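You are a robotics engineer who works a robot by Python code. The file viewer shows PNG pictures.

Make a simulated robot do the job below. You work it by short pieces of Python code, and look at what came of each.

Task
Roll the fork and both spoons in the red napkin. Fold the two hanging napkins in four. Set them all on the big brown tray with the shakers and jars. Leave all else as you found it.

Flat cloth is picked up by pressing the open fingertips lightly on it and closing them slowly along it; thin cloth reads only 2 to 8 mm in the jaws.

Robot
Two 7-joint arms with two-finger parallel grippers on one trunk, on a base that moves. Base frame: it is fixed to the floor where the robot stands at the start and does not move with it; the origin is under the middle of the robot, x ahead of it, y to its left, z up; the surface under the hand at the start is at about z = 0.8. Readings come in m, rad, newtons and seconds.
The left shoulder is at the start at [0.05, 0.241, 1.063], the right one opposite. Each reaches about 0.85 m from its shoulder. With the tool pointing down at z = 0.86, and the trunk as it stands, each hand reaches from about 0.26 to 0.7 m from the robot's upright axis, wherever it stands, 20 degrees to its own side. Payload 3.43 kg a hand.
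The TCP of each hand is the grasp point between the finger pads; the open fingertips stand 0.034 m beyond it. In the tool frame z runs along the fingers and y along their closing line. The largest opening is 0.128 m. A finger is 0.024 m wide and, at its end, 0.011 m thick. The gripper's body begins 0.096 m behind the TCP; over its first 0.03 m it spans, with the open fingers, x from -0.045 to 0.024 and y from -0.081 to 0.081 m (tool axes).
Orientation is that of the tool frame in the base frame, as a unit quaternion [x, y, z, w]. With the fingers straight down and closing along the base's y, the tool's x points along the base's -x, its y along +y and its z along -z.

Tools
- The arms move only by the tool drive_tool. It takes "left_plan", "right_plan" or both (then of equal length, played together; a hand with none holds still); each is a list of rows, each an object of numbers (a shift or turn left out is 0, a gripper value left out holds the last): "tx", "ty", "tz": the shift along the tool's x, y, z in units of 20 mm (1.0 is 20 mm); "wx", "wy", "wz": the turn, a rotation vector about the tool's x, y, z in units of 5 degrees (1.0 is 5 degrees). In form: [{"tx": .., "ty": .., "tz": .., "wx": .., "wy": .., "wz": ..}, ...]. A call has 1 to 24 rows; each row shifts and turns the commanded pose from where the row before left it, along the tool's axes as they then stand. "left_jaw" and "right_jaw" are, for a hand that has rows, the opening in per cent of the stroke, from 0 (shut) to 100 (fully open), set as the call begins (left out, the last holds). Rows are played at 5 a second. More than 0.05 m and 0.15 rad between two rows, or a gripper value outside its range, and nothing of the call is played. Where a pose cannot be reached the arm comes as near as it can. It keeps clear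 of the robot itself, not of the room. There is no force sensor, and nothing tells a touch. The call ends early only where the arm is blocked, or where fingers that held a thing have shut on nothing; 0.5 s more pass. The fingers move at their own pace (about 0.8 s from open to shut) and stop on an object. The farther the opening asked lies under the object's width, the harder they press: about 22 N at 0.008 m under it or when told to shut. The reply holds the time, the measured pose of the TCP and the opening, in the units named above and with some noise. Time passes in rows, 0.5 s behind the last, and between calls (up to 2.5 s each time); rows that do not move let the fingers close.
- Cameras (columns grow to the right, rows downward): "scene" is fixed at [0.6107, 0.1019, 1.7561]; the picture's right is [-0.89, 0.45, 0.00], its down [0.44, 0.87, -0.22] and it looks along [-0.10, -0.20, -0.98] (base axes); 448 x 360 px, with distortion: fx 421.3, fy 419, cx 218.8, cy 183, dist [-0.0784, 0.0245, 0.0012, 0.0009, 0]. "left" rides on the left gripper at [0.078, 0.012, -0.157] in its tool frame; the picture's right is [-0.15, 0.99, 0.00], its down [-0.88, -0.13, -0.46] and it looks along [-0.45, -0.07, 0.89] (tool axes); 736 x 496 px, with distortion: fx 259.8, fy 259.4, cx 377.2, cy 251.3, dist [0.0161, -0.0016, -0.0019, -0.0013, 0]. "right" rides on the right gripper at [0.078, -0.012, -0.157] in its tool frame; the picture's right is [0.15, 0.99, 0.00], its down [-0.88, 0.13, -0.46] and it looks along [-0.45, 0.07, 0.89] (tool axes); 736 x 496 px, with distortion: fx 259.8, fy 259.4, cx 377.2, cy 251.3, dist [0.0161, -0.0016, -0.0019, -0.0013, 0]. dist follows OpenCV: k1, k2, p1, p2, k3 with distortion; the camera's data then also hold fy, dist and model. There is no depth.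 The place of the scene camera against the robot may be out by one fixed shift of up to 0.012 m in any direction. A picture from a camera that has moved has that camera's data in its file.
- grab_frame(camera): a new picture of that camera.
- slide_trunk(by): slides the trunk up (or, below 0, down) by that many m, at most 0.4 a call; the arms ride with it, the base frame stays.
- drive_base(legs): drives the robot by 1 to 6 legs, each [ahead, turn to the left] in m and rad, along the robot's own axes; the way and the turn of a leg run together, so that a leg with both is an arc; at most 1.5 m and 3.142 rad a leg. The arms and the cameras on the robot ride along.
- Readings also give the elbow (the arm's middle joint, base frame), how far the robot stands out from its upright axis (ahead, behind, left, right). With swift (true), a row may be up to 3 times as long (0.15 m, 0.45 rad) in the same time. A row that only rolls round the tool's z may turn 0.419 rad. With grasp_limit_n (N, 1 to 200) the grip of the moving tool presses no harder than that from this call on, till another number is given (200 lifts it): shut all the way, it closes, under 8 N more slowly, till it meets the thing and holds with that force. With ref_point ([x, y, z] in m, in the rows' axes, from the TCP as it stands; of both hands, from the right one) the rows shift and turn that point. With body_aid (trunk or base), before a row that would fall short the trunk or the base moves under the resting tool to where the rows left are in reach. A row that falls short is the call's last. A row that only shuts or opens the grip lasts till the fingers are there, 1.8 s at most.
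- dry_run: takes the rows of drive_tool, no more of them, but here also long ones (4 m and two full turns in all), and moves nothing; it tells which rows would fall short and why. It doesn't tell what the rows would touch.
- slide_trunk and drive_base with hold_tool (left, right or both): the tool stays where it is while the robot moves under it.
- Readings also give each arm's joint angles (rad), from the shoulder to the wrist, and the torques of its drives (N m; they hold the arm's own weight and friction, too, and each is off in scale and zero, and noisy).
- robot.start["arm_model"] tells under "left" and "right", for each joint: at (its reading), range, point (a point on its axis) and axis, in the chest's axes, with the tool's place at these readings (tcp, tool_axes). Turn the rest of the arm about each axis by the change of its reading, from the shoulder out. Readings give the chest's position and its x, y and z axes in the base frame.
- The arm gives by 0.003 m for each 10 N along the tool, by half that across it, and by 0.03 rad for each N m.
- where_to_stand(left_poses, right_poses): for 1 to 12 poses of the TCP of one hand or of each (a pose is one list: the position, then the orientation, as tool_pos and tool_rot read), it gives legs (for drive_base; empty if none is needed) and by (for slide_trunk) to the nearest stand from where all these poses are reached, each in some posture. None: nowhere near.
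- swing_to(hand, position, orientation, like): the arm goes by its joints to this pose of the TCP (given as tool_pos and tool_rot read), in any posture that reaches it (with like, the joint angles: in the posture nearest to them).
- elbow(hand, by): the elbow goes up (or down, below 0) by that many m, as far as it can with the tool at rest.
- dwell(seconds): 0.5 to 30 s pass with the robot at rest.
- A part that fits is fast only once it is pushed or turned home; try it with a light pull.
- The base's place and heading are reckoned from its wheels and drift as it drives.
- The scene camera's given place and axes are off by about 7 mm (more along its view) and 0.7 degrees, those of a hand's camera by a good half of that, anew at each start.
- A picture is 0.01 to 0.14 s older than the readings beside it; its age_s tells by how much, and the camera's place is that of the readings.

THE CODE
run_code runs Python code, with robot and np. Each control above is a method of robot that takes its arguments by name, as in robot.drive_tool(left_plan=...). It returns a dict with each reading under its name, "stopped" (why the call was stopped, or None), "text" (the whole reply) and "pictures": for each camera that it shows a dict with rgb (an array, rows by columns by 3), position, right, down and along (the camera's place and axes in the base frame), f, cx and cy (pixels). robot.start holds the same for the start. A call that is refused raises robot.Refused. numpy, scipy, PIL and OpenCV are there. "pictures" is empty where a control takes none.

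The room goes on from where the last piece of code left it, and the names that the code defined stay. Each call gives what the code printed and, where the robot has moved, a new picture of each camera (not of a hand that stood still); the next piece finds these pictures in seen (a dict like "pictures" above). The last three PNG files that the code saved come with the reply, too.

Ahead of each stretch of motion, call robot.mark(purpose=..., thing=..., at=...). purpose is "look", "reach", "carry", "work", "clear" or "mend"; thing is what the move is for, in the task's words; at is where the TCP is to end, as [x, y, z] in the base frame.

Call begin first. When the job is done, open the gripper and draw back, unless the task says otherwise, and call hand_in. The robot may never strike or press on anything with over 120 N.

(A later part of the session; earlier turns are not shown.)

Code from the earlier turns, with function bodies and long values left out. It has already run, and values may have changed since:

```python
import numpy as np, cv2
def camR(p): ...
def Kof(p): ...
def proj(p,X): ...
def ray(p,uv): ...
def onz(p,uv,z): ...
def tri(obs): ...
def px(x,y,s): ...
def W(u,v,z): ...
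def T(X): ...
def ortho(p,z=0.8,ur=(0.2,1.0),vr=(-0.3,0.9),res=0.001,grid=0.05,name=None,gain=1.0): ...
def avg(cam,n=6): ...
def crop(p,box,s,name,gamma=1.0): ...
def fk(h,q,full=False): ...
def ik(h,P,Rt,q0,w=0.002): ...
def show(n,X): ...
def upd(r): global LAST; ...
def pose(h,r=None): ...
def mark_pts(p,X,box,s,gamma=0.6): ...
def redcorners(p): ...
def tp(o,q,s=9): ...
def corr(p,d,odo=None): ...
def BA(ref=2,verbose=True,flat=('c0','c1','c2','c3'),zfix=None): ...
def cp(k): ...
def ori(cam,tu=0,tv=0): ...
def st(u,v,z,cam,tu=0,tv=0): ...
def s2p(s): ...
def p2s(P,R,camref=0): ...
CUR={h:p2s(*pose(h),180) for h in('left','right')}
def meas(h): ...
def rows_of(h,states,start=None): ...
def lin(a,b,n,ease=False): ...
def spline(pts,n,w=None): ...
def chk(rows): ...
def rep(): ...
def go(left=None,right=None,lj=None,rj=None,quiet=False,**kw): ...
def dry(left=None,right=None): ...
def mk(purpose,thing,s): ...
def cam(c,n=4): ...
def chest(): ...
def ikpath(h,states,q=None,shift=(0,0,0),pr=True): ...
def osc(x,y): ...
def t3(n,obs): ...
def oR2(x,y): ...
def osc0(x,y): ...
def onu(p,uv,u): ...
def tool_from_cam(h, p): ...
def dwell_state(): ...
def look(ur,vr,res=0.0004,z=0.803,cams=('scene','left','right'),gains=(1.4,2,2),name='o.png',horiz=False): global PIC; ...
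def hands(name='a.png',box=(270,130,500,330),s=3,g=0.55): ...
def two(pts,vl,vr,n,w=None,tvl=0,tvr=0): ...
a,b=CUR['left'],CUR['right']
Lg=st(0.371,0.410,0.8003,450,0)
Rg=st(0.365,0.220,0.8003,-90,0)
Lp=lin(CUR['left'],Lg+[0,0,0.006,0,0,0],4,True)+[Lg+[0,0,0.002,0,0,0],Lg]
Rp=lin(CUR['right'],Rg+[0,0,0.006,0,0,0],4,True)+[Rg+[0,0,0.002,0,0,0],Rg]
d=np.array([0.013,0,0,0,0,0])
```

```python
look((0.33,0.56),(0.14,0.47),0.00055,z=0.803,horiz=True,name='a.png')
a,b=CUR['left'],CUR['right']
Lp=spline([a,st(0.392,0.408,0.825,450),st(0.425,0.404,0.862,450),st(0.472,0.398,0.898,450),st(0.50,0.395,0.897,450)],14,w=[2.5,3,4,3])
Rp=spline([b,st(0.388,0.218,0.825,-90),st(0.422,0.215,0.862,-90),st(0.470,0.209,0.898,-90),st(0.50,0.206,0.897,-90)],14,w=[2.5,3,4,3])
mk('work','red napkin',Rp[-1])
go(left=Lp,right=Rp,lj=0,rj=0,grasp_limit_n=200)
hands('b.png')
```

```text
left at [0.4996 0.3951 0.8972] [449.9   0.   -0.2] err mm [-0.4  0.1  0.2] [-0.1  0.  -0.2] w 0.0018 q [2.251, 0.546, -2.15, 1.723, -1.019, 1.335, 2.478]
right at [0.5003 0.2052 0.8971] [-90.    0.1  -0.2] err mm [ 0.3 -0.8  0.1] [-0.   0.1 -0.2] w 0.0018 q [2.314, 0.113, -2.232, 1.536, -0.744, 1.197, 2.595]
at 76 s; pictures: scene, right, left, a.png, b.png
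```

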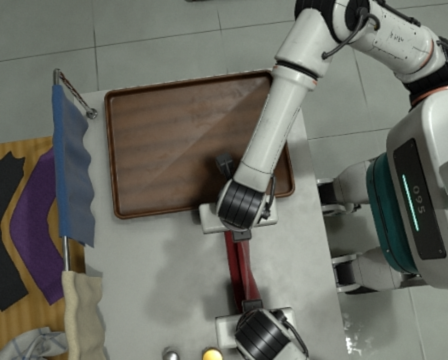

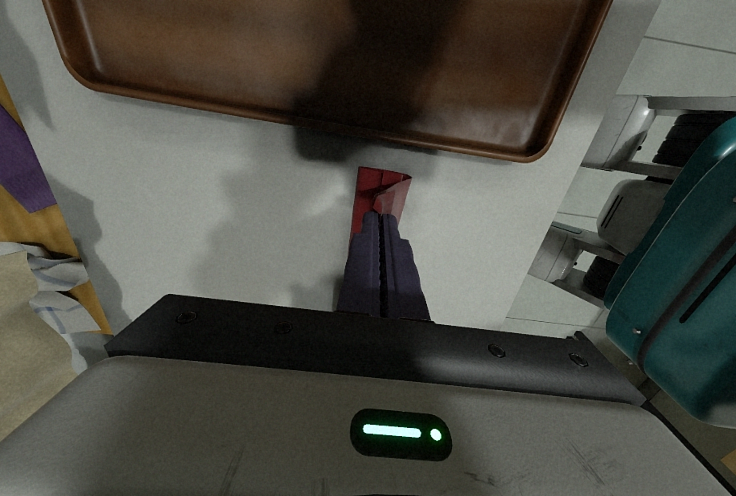

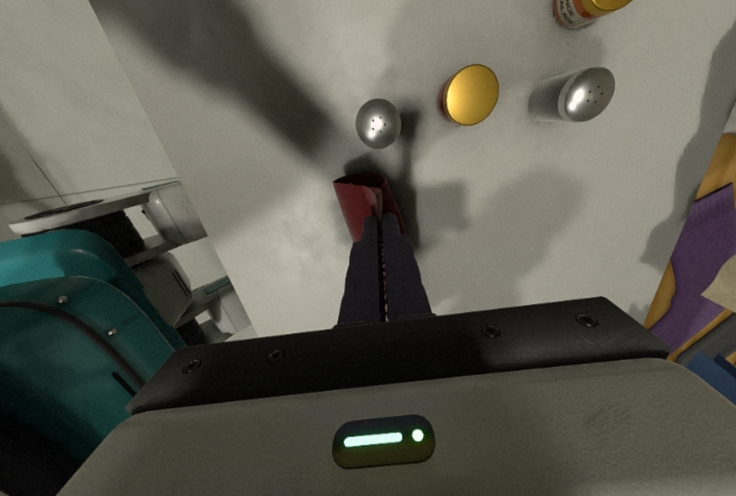

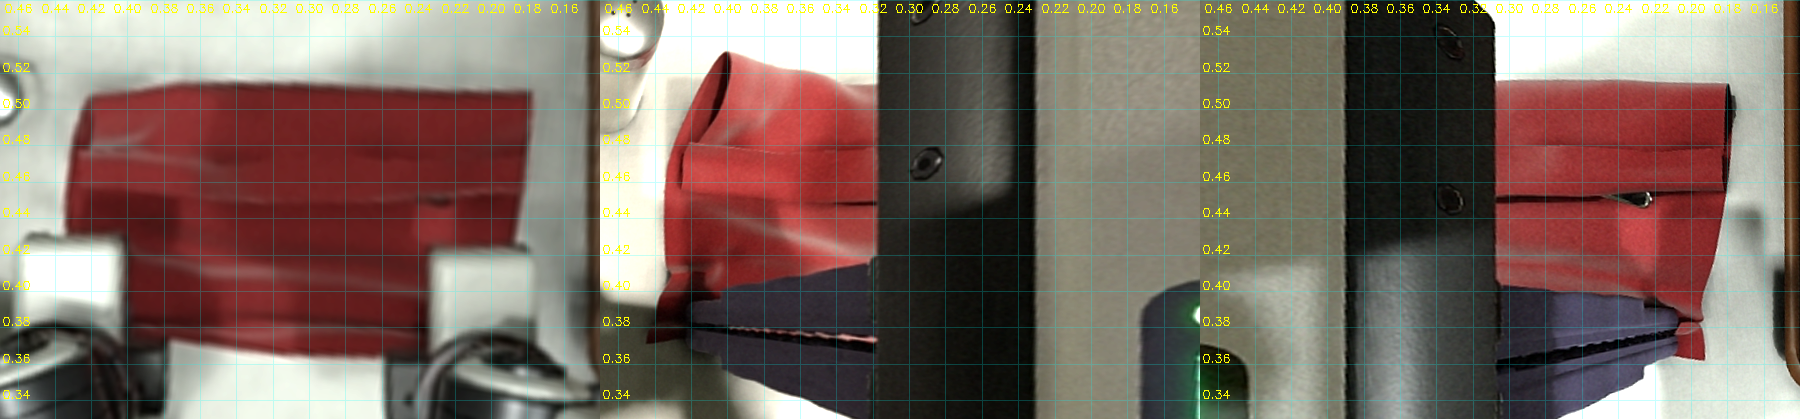

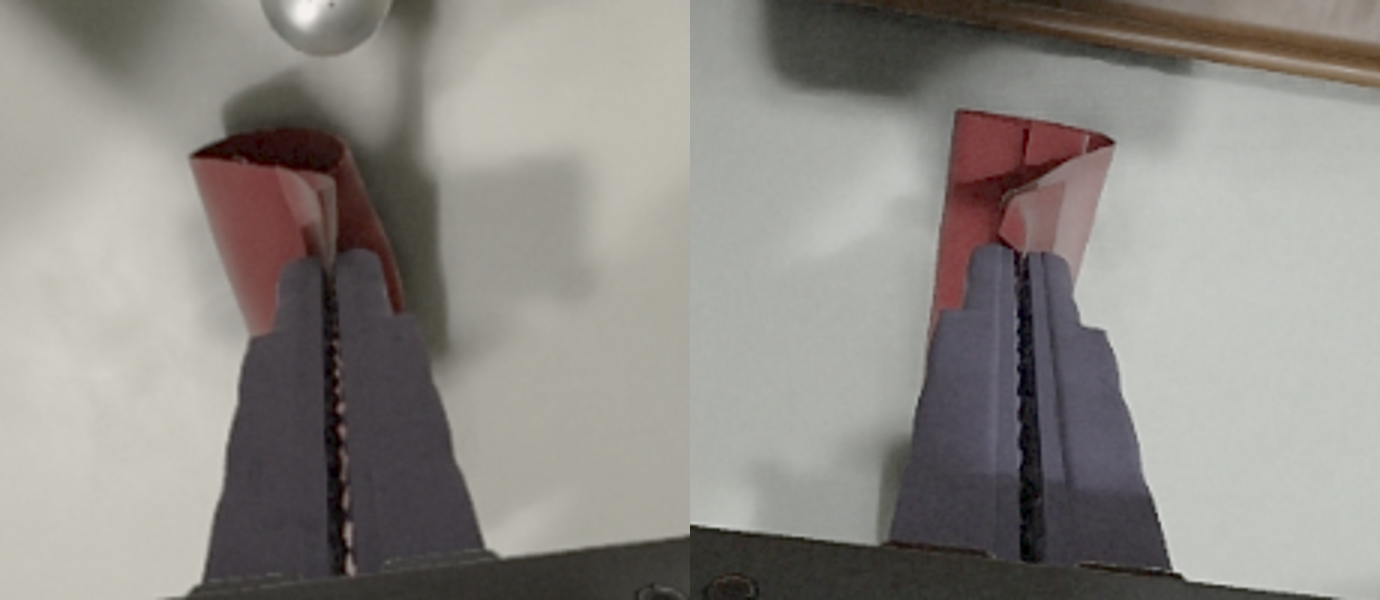

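```python
look((0.42,0.58),(0.14,0.47),0.0003,z=0.808,name='a.png')
crop(PIC['left'],(320,160,420,260),8,'b.png',0.5);crop(PIC['right'],(330,150,430,250),8,'c.png',0.5)
```

```text
at 76 s; pictures: a.png, b.png, c.png
```

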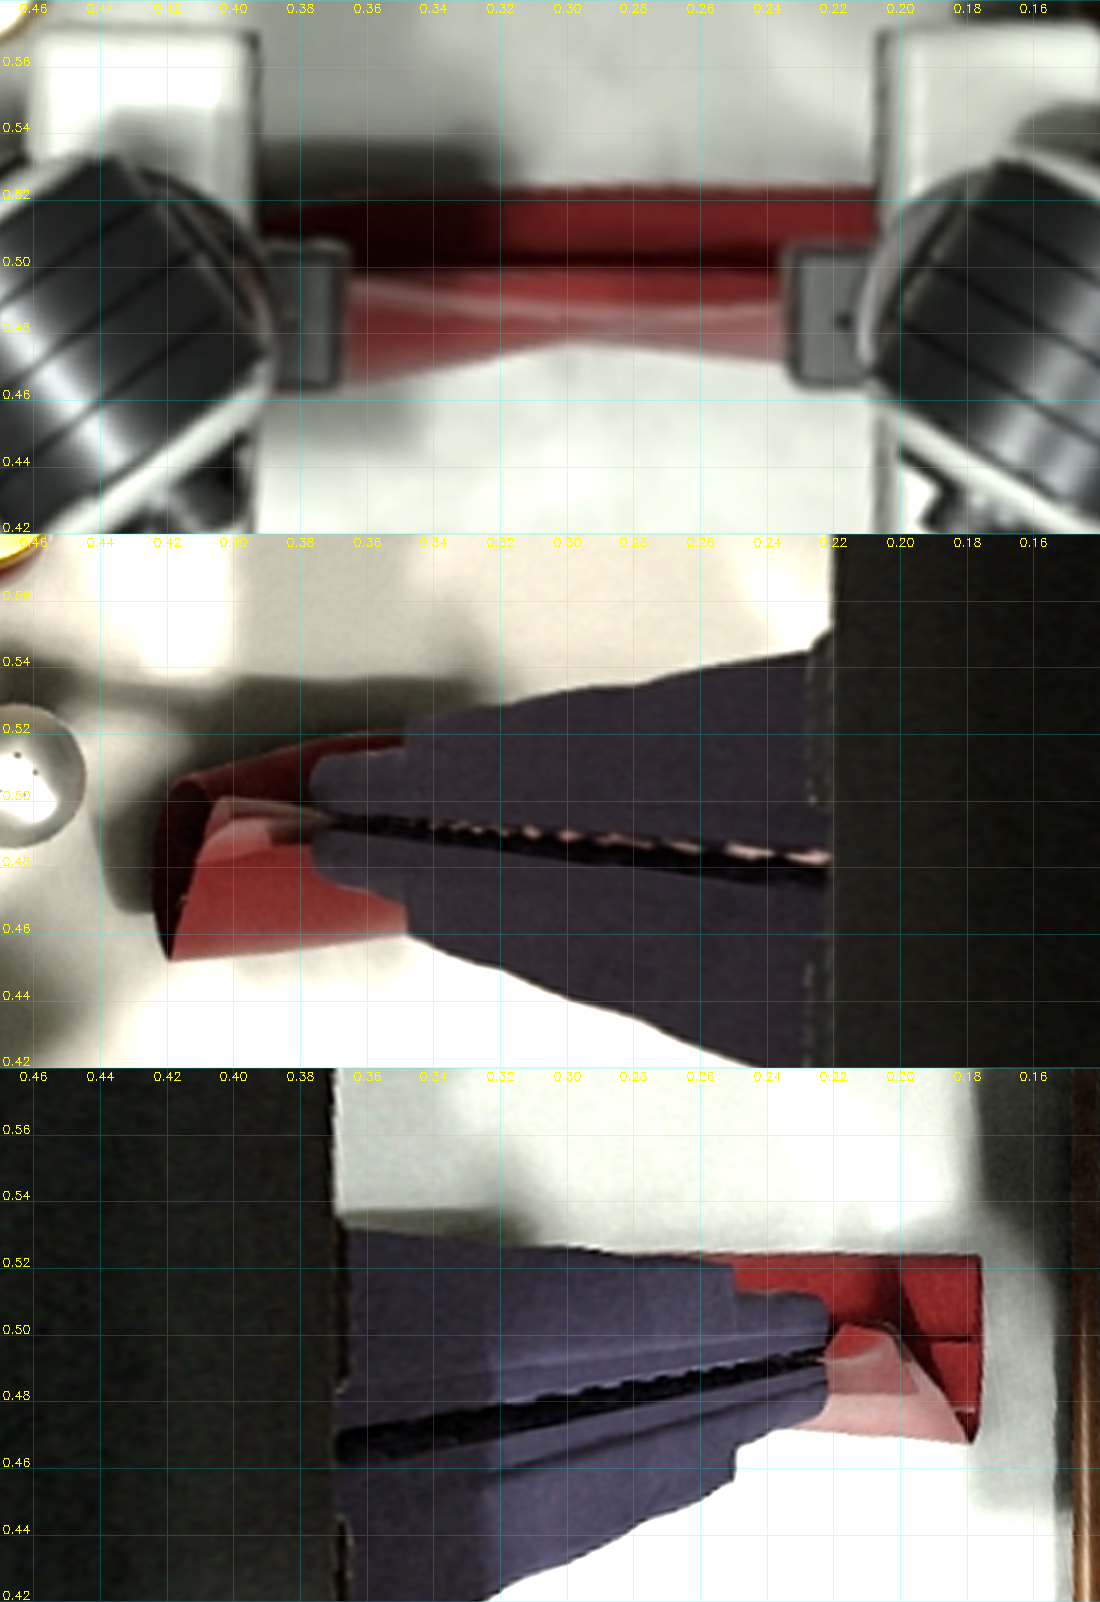

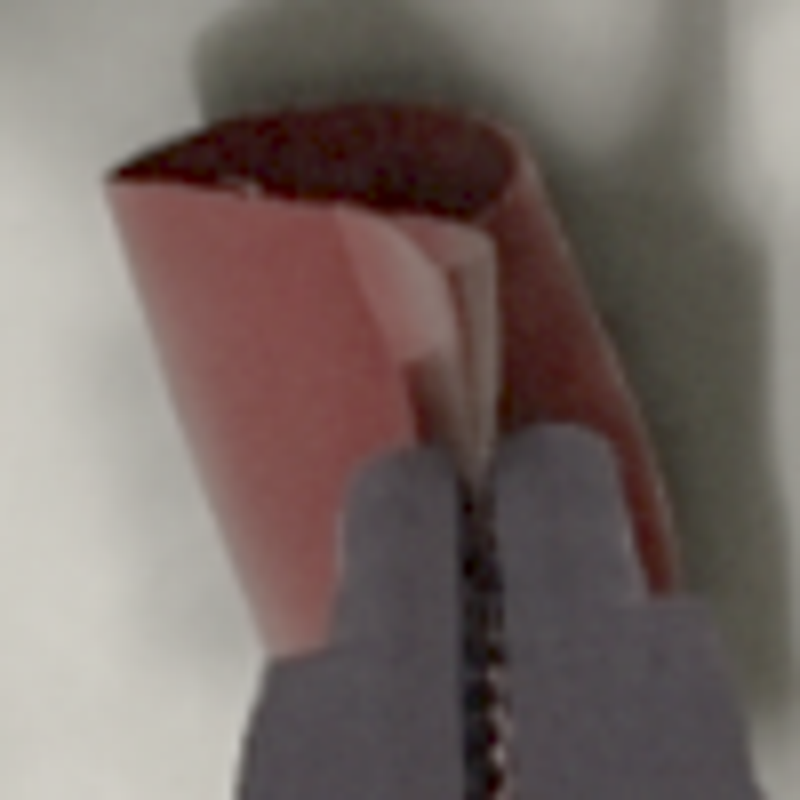

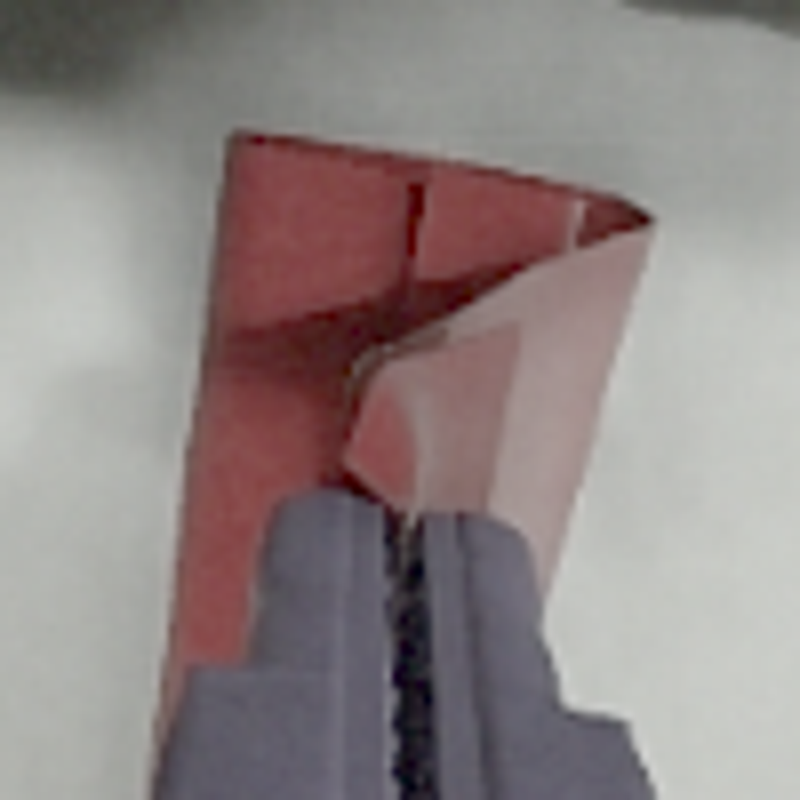

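```python
a,b=CUR['left'],CUR['right']
Lp=spline([a,st(0.530,0.393,0.878,450),st(0.553,0.391,0.848,450),st(0.565,0.390,0.822,450),st(0.568,0.390,0.809,450)],11,w=[1,1,1,0.8])
Rp=spline([b,st(0.530,0.205,0.878,-90),st(0.553,0.204,0.848,-90),st(0.565,0.204,0.822,-90),st(0.568,0.204,0.809,-90)],11,w=[1,1,1,0.8])
mk('work','red napkin',Rp[-1])
go(left=Lp,right=Rp)
hands('b.png');look((0.44,0.60),(0.14,0.47),0.00035,z=0.808,name='a.png')
```

```text
left at [0.5681 0.39   0.8093] [450.    0.1  -0.2] err mm [ 0.1 -0.   0.3] [-0.   0.1 -0.2] w 0.0018 q [2.0, 0.415, -2.189, 1.449, -1.1, 1.22, 2.367]
right at [0.5685 0.2035 0.8093] [-90.    0.1  -0.2] err mm [ 0.5 -0.5  0.3] [-0.   0.1 -0.2] w 0.0018 q [2.026, 0.054, -2.264, 1.272, -0.883, 1.159, 2.501]
at 79 s; pictures: scene, right, left, b.png, a.png
```

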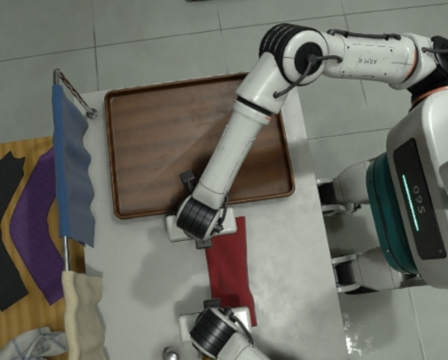

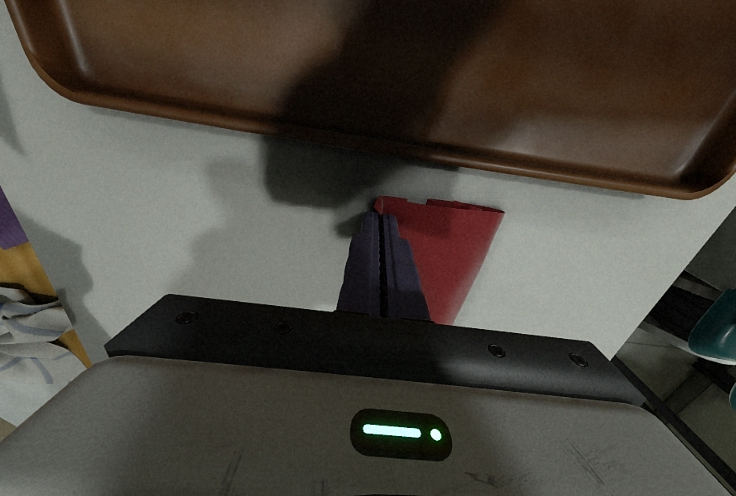

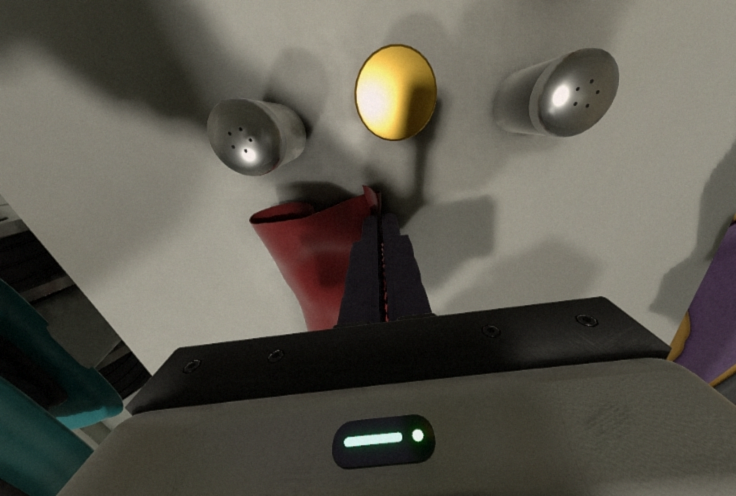

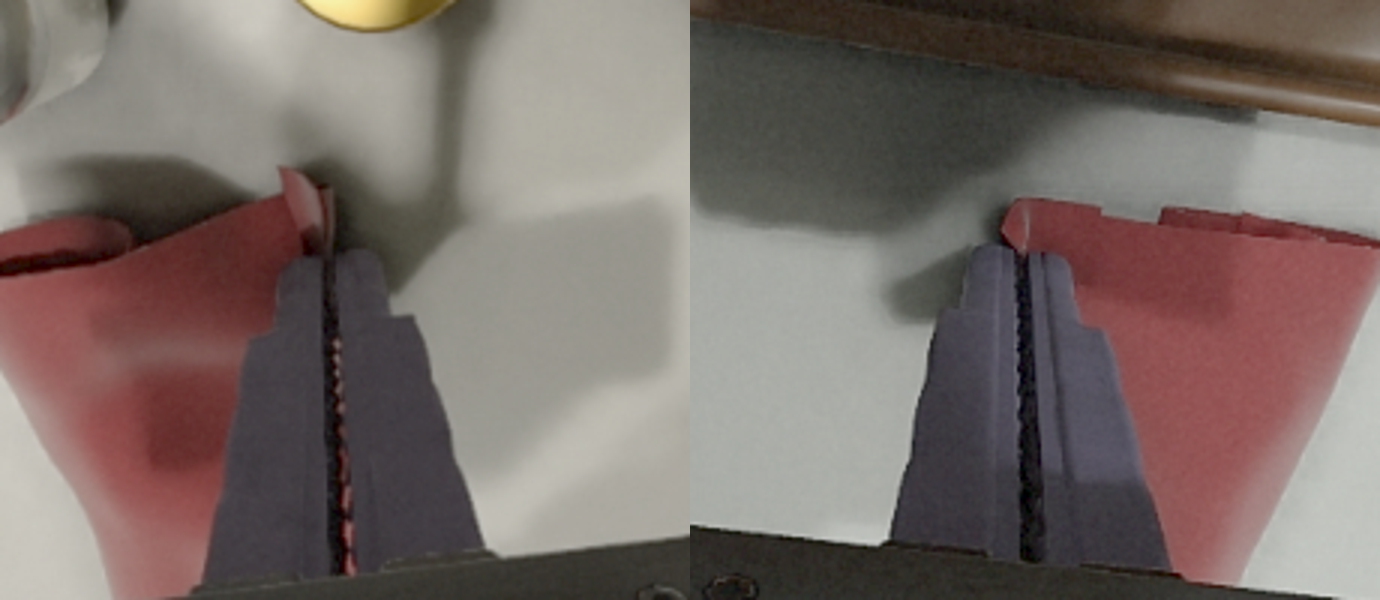

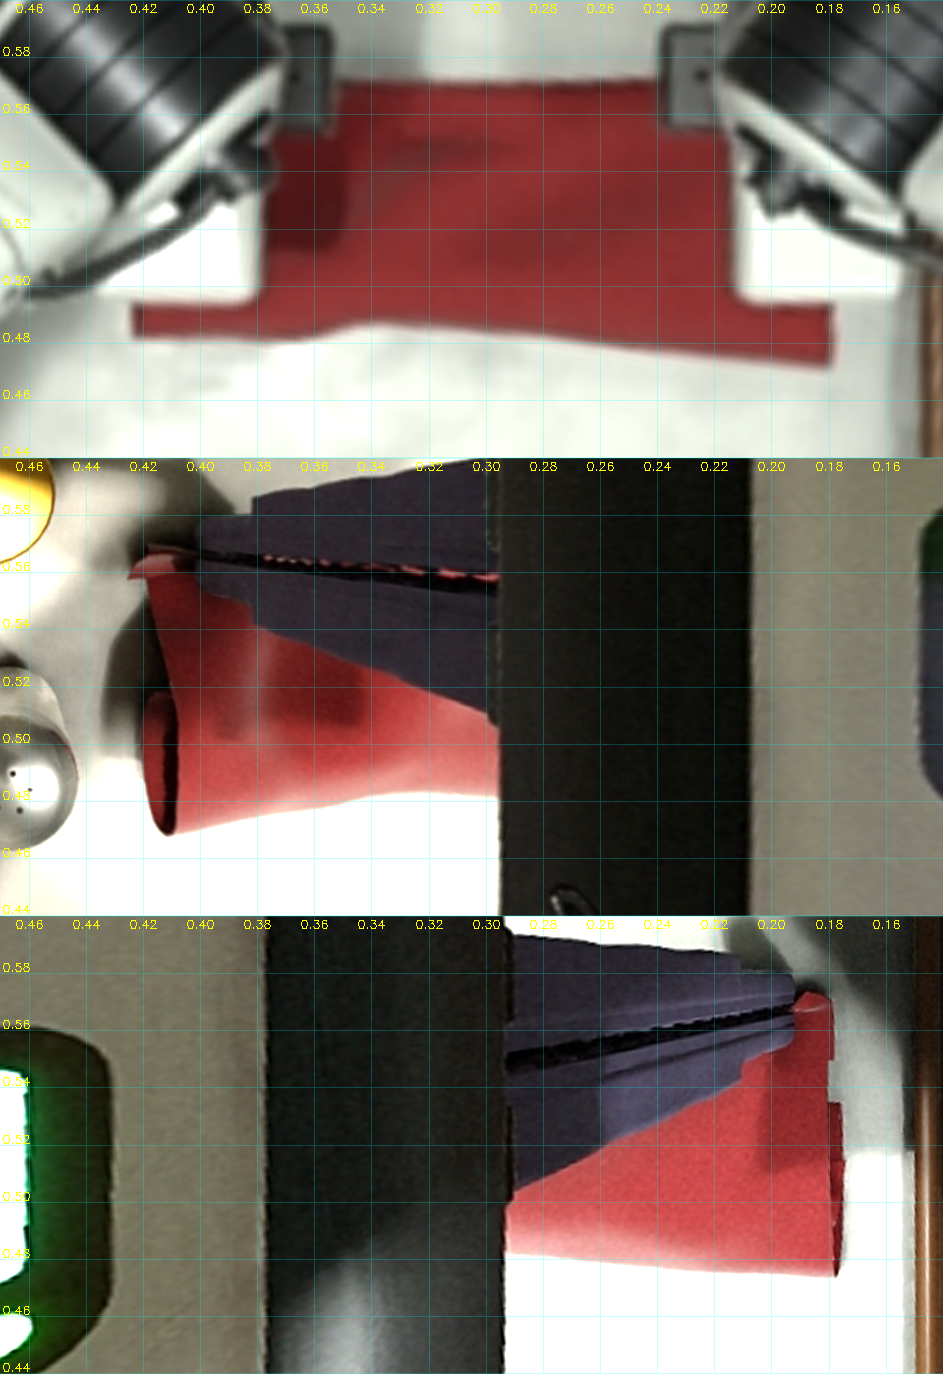

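```python
a,b=CUR['left'],CUR['right']
d=np.array([0.012,0,0.001,0,0,0])
mk('clear','red napkin',b+[0.01,0,0.04,0,0,0])
go(left=lin(a,a+d,3),right=lin(b,b+d,3),lj=26,rj=26,quiet=True)
Lp=spline([CUR['left'],st(0.584,0.389,0.832,450),st(0.555,0.380,0.862,450,2),st(0.508,0.370,0.858,450,4)],11,w=[3,4,4])
Rp=spline([CUR['right'],st(0.584,0.206,0.832,-90),st(0.555,0.222,0.862,-90,2),st(0.508,0.240,0.858,-90,4)],11,w=[3,4,4])
dry(left=Lp,right=Rp)
mk('reach','red napkin',Rp[-1])
go(left=Lp[:4],right=Rp[:4],quiet=True)
go(left=Lp[4:],right=Rp[4:],lj=66,rj=76)
look((0.44,0.62),(0.14,0.47),0.00038,z=0.808,name='a.png')
for tu in(-25,-35,-45):
    print(tu);dry(left=[st(0.5,0.37,0.9,450,0),st(0.31,0.37,0.87,450,tu),st(0.355,0.37,0.82,450,tu)],right=[st(0.5,0.24,0.9,-90,0),st(0.31,0.24,0.87,-90,tu),st(0.355,0.24,0.82,-90,tu)])
```

```text
every row is in reach
left at [0.5081 0.3701 0.8579] [450.    3.9  -0. ] err mm [ 0.1  0.1 -0.1] [-0.  -0.1 -0. ] w 0.0658 q [2.203, 0.485, -2.18, 1.778, -1.117, 1.189, 2.594]
right at [0.5088 0.2398 0.8583] [-90.    3.9  -0. ] err mm [ 0.8 -0.2  0.3] [-0.  -0.1 -0. ] w 0.0758 q [2.225, 0.033, -2.201, 1.527, -0.874, 1.105, 2.726]
-25
every row is in reach
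-35
every row is in reach
-45
every row is in reach
at 83 s; pictures: scene, right, left, a.png
```

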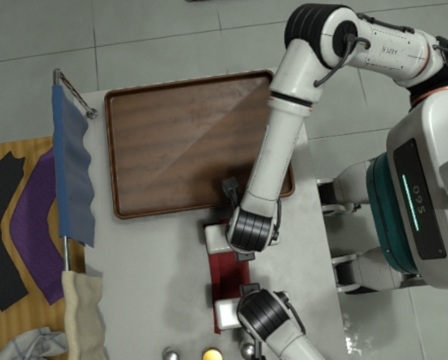

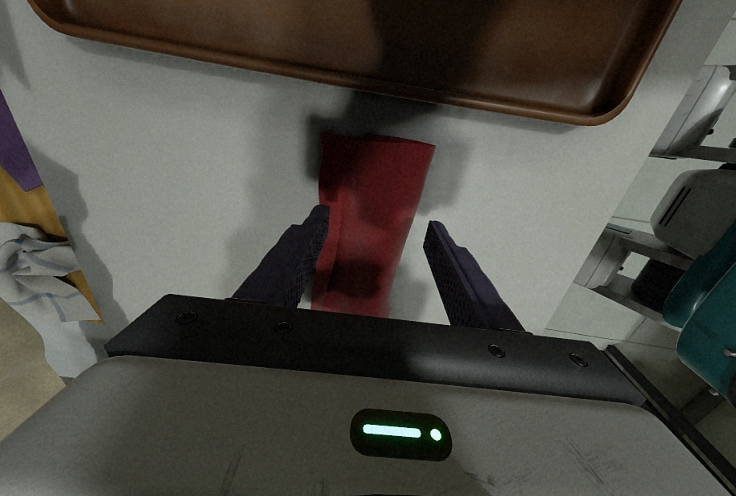

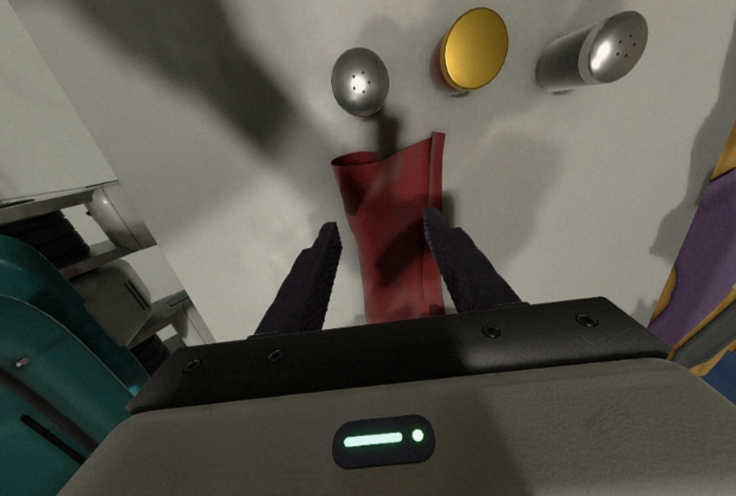

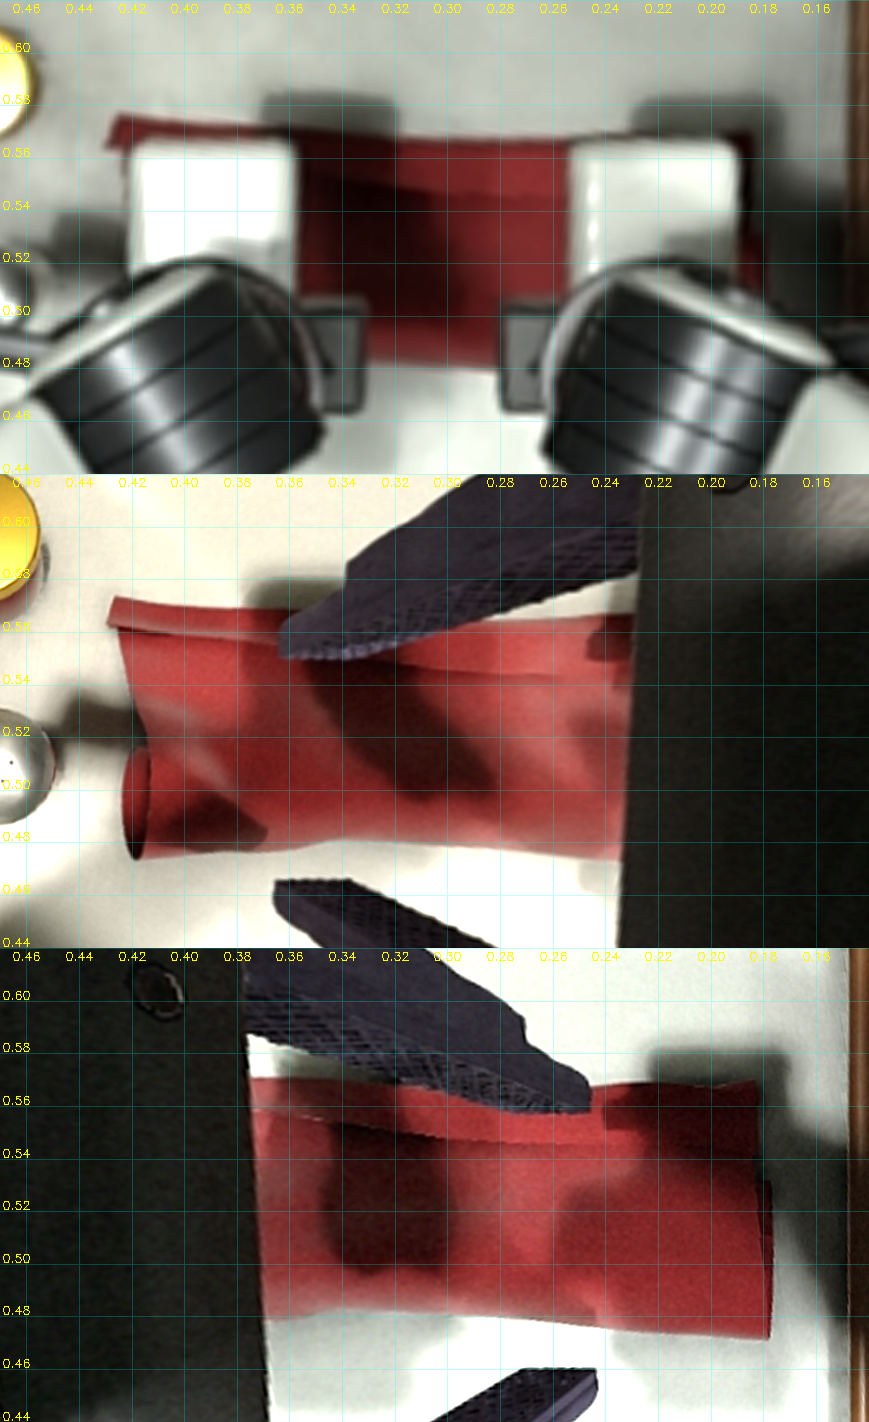

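```python
Lg=st(0.4995,0.366,0.8045,450,0);Rg=st(0.502,0.240,0.8045,-90,0)
Lp=spline([CUR['left'],Lg+[0.001,0,0.03,0,1,0],Lg],7,w=[3,4]);Rp=spline([CUR['right'],Rg+[0.001,0,0.03,0,1,0],Rg],7,w=[3,4])
dry(left=Lp,right=Rp)
mk('reach','red napkin',Rg)
go(left=Lp,right=Rp,lj=60,rj=68)
hands('b.png',box=(250,110,520,330),s=3)
mk('work','red napkin',Rg)
go(left=[Lg]*6,right=[Rg]*6,lj=0,rj=0,grasp_limit_n=7.5)
hands(box=(250,110,520,330),s=3)
```

```text
every row is in reach
left at [0.4991 0.3663 0.804 ] [450.1   0.2   0. ] err mm [-0.4  0.3 -0.5] [0.1 0.2 0. ] w 0.0598 q [2.091, 0.45, -2.217, 1.759, -1.148, 1.129, 2.604]
right at [0.5027 0.24   0.8048] [-90.1   0.1   0.1] err mm [ 0.7 -0.   0.3] [-0.1  0.1  0.1] w 0.0678 q [2.108, 0.009, -2.241, 1.496, -0.888, 1.056, 2.71]
left at [0.4991 0.3659 0.8064] [450.1  -0.1   0.1] err mm [-0.4 -0.1  1.9] [ 0.1 -0.1  0.1] w 0.0266 q [2.091, 0.449, -2.21, 1.751, -1.138, 1.14, 2.597]
right at [0.5019 0.2398 0.8054] [-90.1   0.1  -0.1] err mm [-0.1 -0.2  0.9] [-0.1  0.1 -0.1] w 0.0304 q [2.112, 0.009, -2.241, 1.499, -0.888, 1.056, 2.712]
at 89 s; pictures: scene, right, left, b.png, a.png
```

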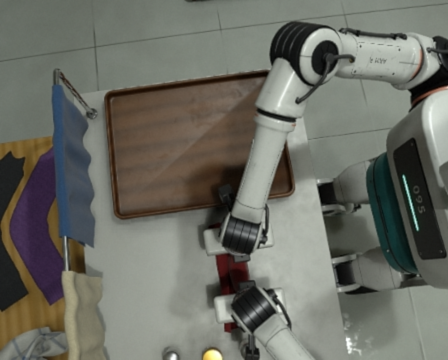

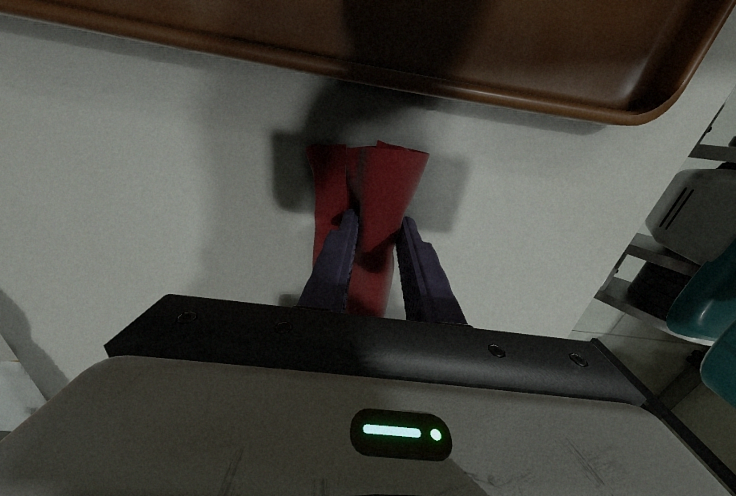

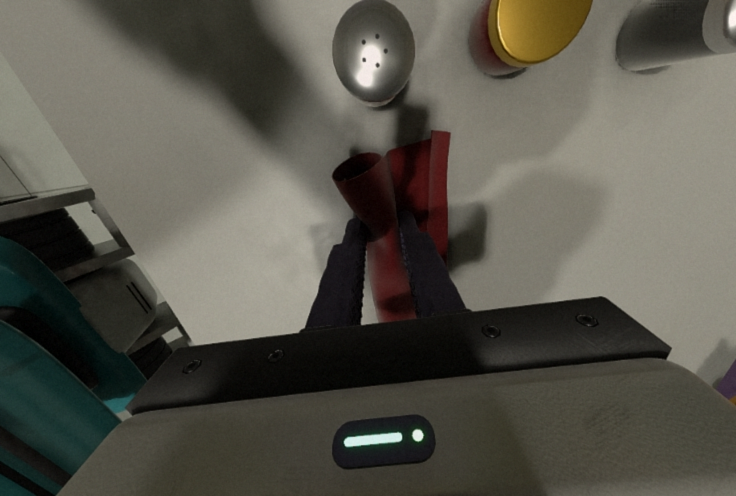

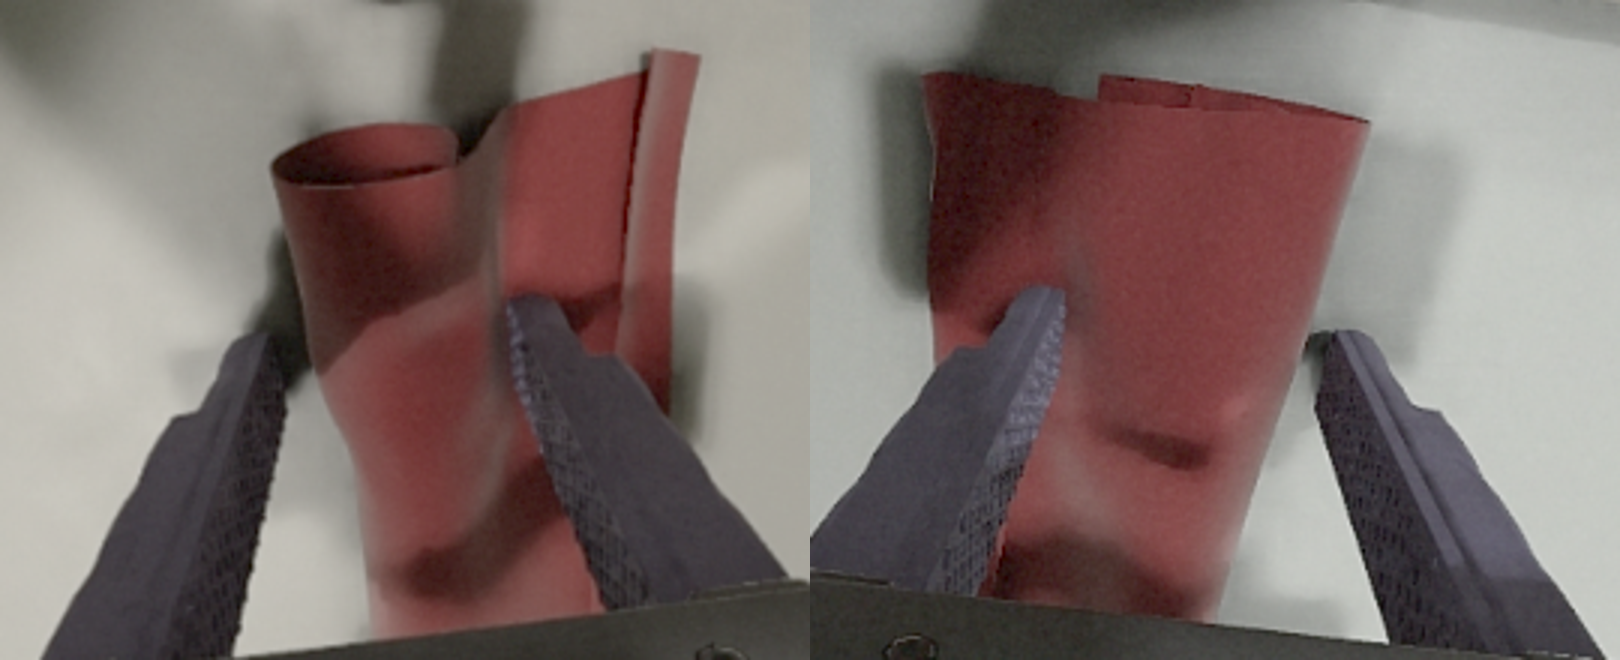

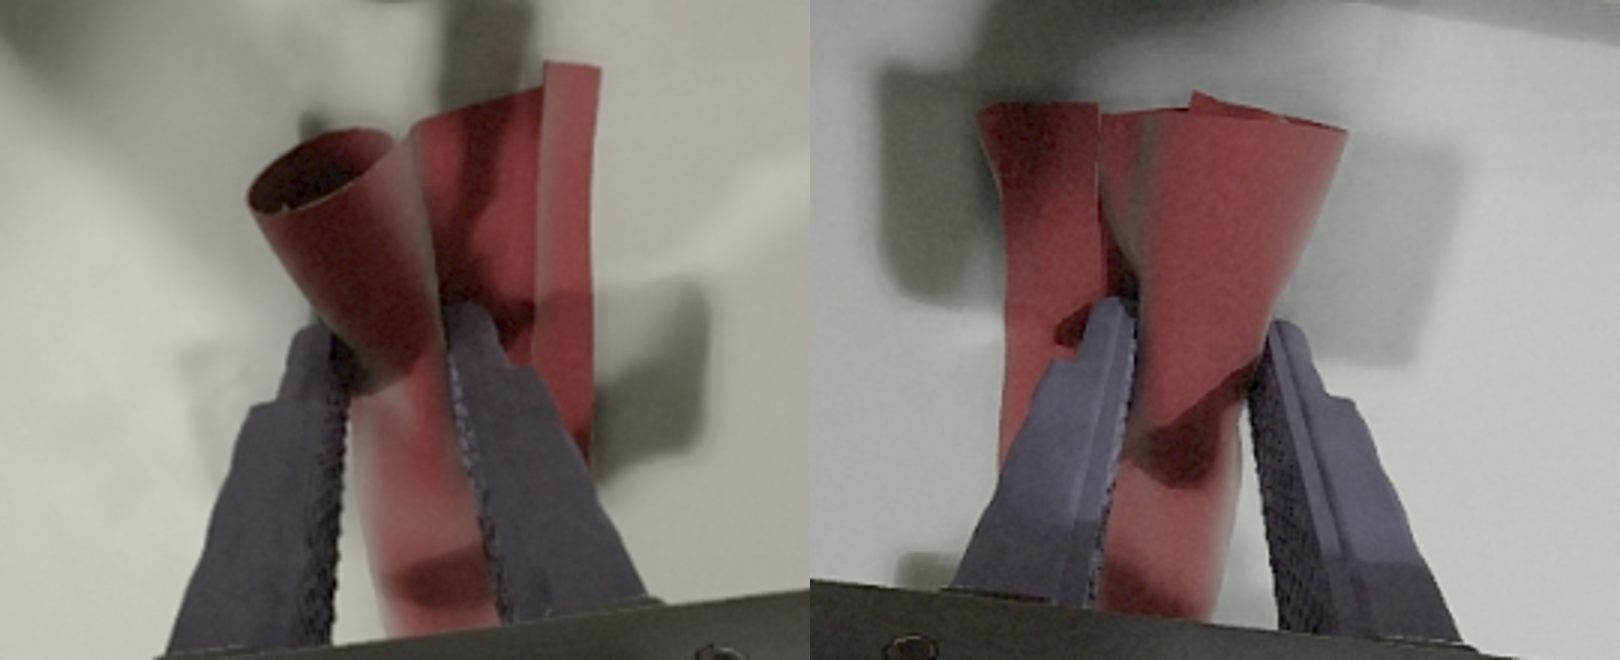

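```python
Lp,Rp=two([(0.50,0.82,0),(0.497,0.85,-3),(0.47,0.885,-12)],0.366,0.240,10,w=[3,3,4])
mk('work','red napkin',Rp[-1])
go(left=Lp,right=Rp,lj=0,rj=0,grasp_limit_n=10)
hands(box=(250,90,520,330),s=3)
```

```text
left at [0.4697 0.3663 0.8851] [450.1 -11.9   0.1] err mm [-0.3  0.3  0.1] [0.1 0.1 0.1] w 0.0158 q [2.149, 0.443, -2.103, 1.597, -0.881, 1.461, 2.463]
right at [0.4704 0.2394 0.8863] [-90.  -12.2   0.3] err mm [ 0.4 -0.6  1.3] [-0.  -0.2  0.3] w 0.0298 q [2.142, 0.051, -2.112, 1.344, -0.681, 1.393, 2.585]
at 93 s; pictures: scene, right, left, a.png
```

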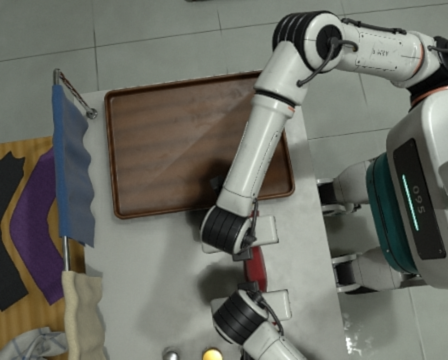

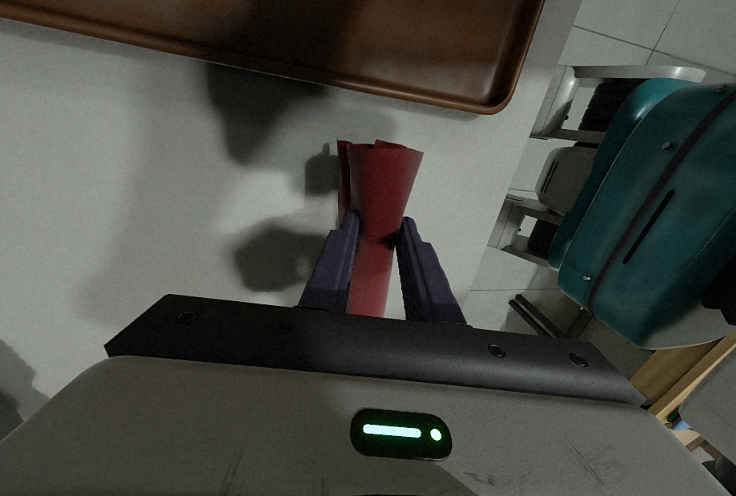

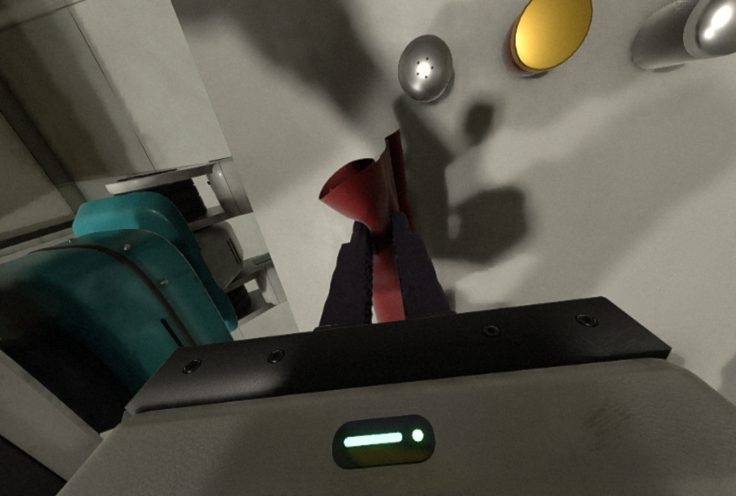

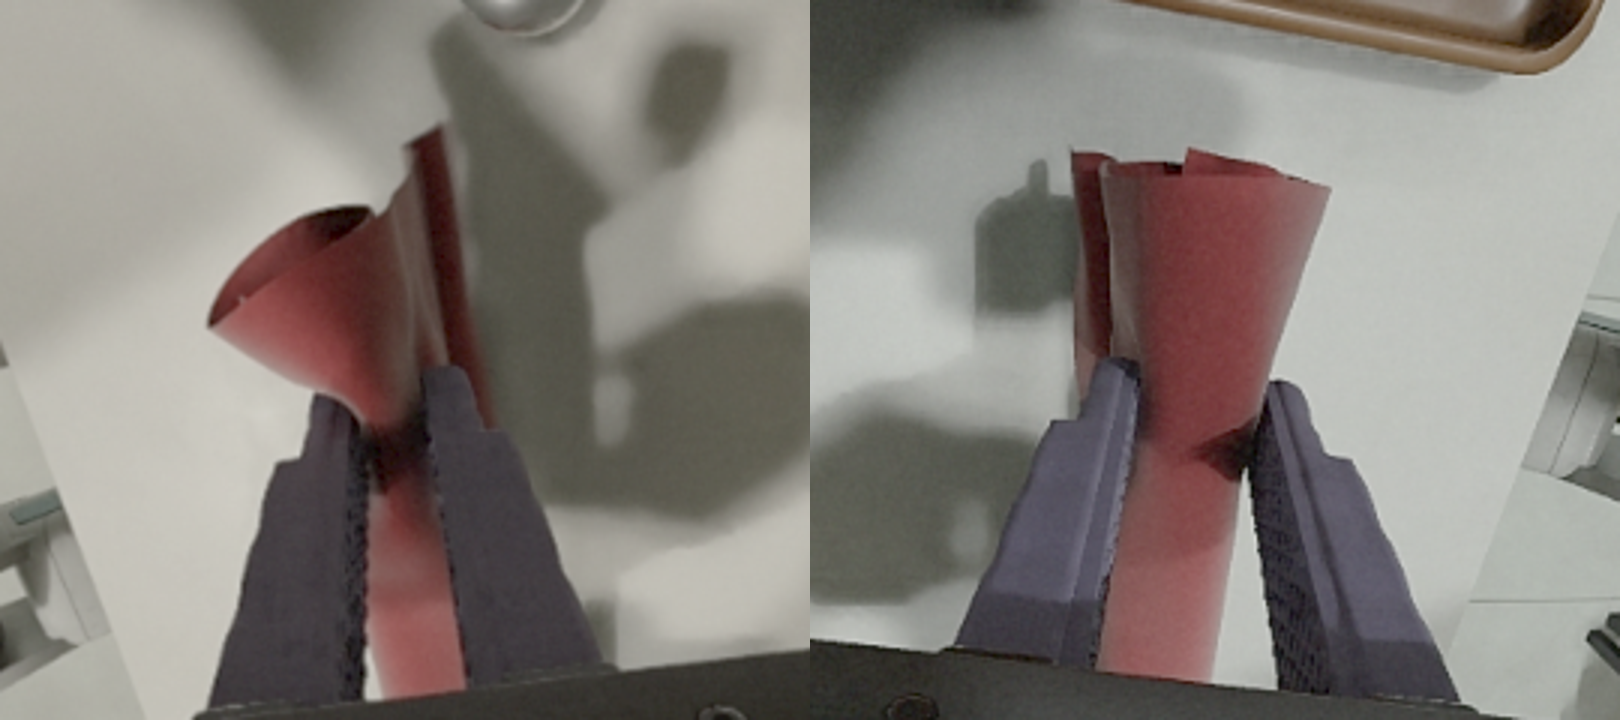

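```python
Lp,Rp=two([(0.39,0.885,-22),(0.312,0.868,-29),(0.304,0.846,-30),(0.325,0.829,-31),(0.355,0.817,-32)],0.366,0.240,22,w=[4,5,3,3,4])
dry(left=Lp,right=Rp)
mk('work','red napkin',Rp[-1])
go(left=Lp,right=Rp)
hands(box=(250,90,520,330),s=3)
```

```text
every row is in reach
left at [0.3548 0.3668 0.8176] [449.8 -32.2   0.3] err mm [-0.2  0.8  0.6] [-0.2 -0.2  0.3] w 0.0166 q [1.988, 0.469, -2.168, 1.756, -0.759, 1.447, 2.499]
right at [0.3553 0.2393 0.8204] [-90.  -32.3   0.2] err mm [ 0.3 -0.7  3.4] [ 0.  -0.3  0.2] w 0.0036 q [1.963, 0.073, -2.124, 1.51, -0.552, 1.351, 2.628]
at 98 s; pictures: scene, right, left, a.png
```

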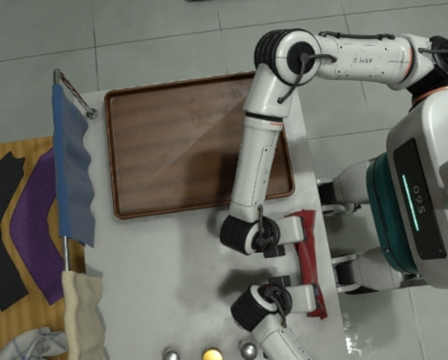

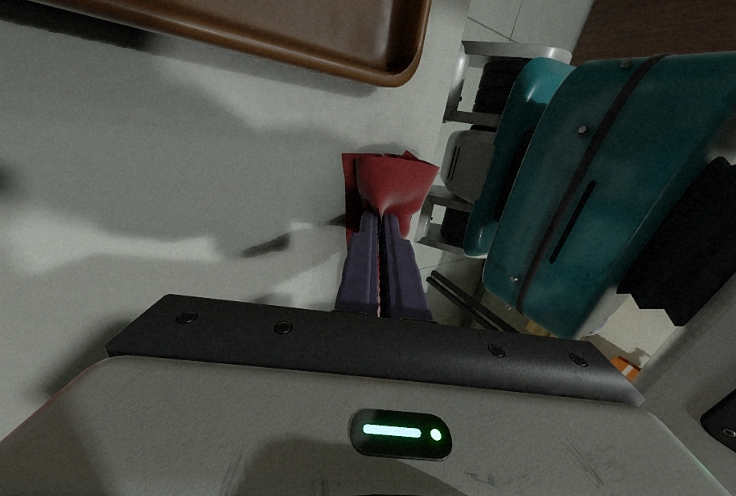

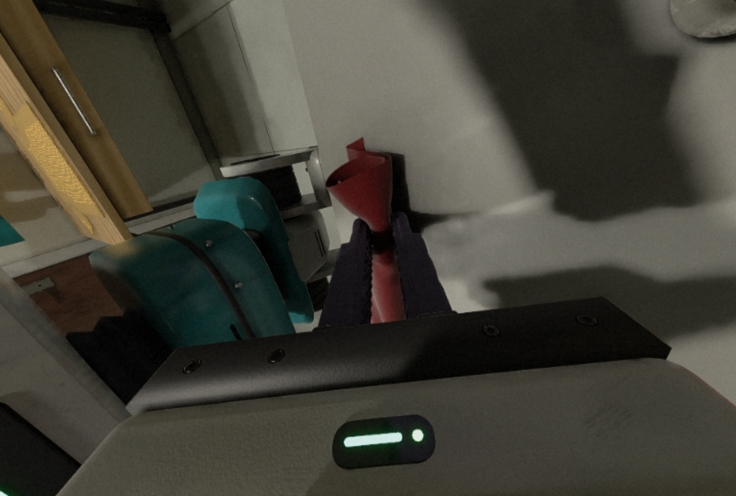

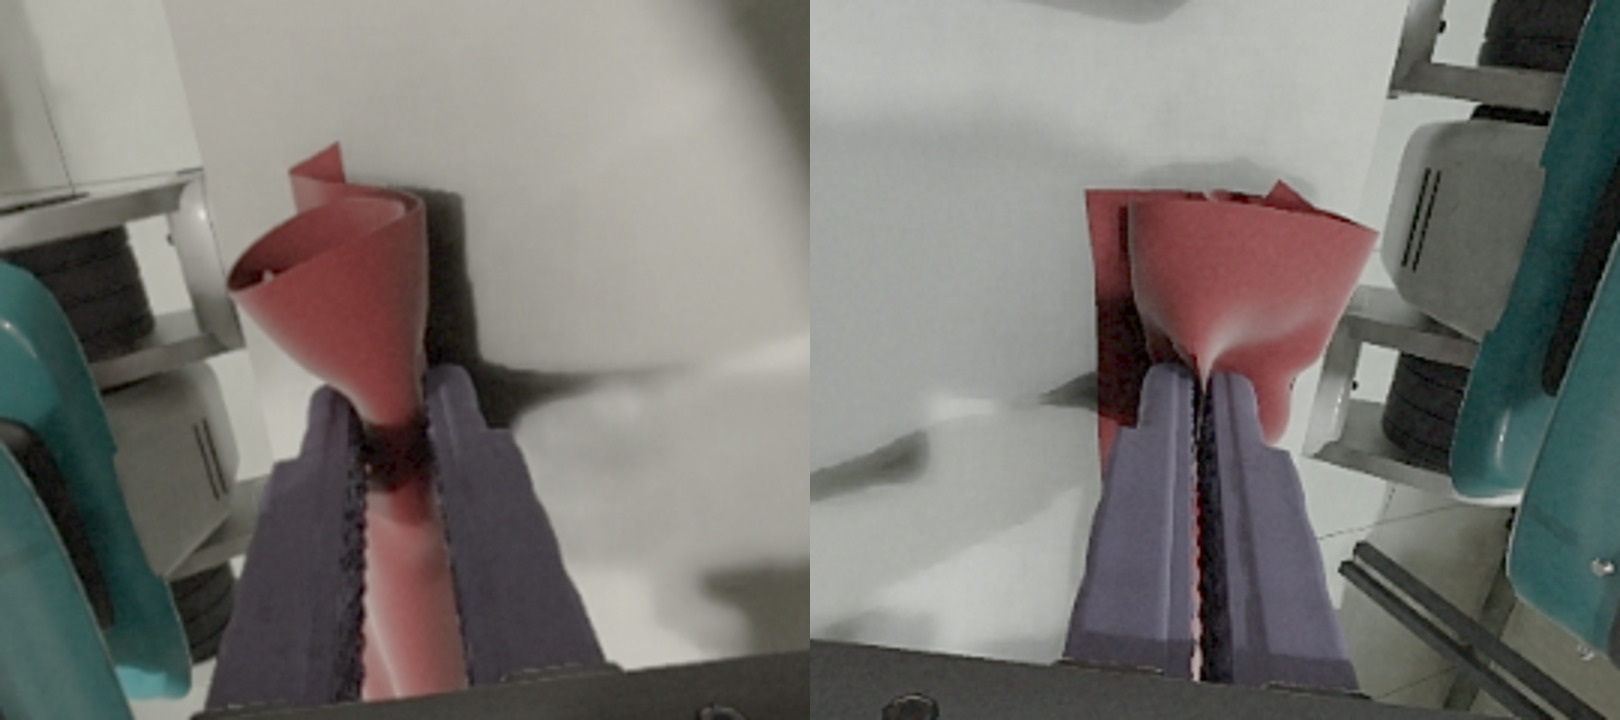

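```python
look((0.28,0.44),(0.14,0.47),0.0003,z=0.805,name='a.png',gains=(1.5,1.8,1.8))
crop(PIC['left'],(315,125,415,225),9,'b.png',0.6);crop(PIC['right'],(335,135,450,250),8,'c.png',0.6)
```

```text
at 98 s; pictures: a.png, b.png, c.png
```

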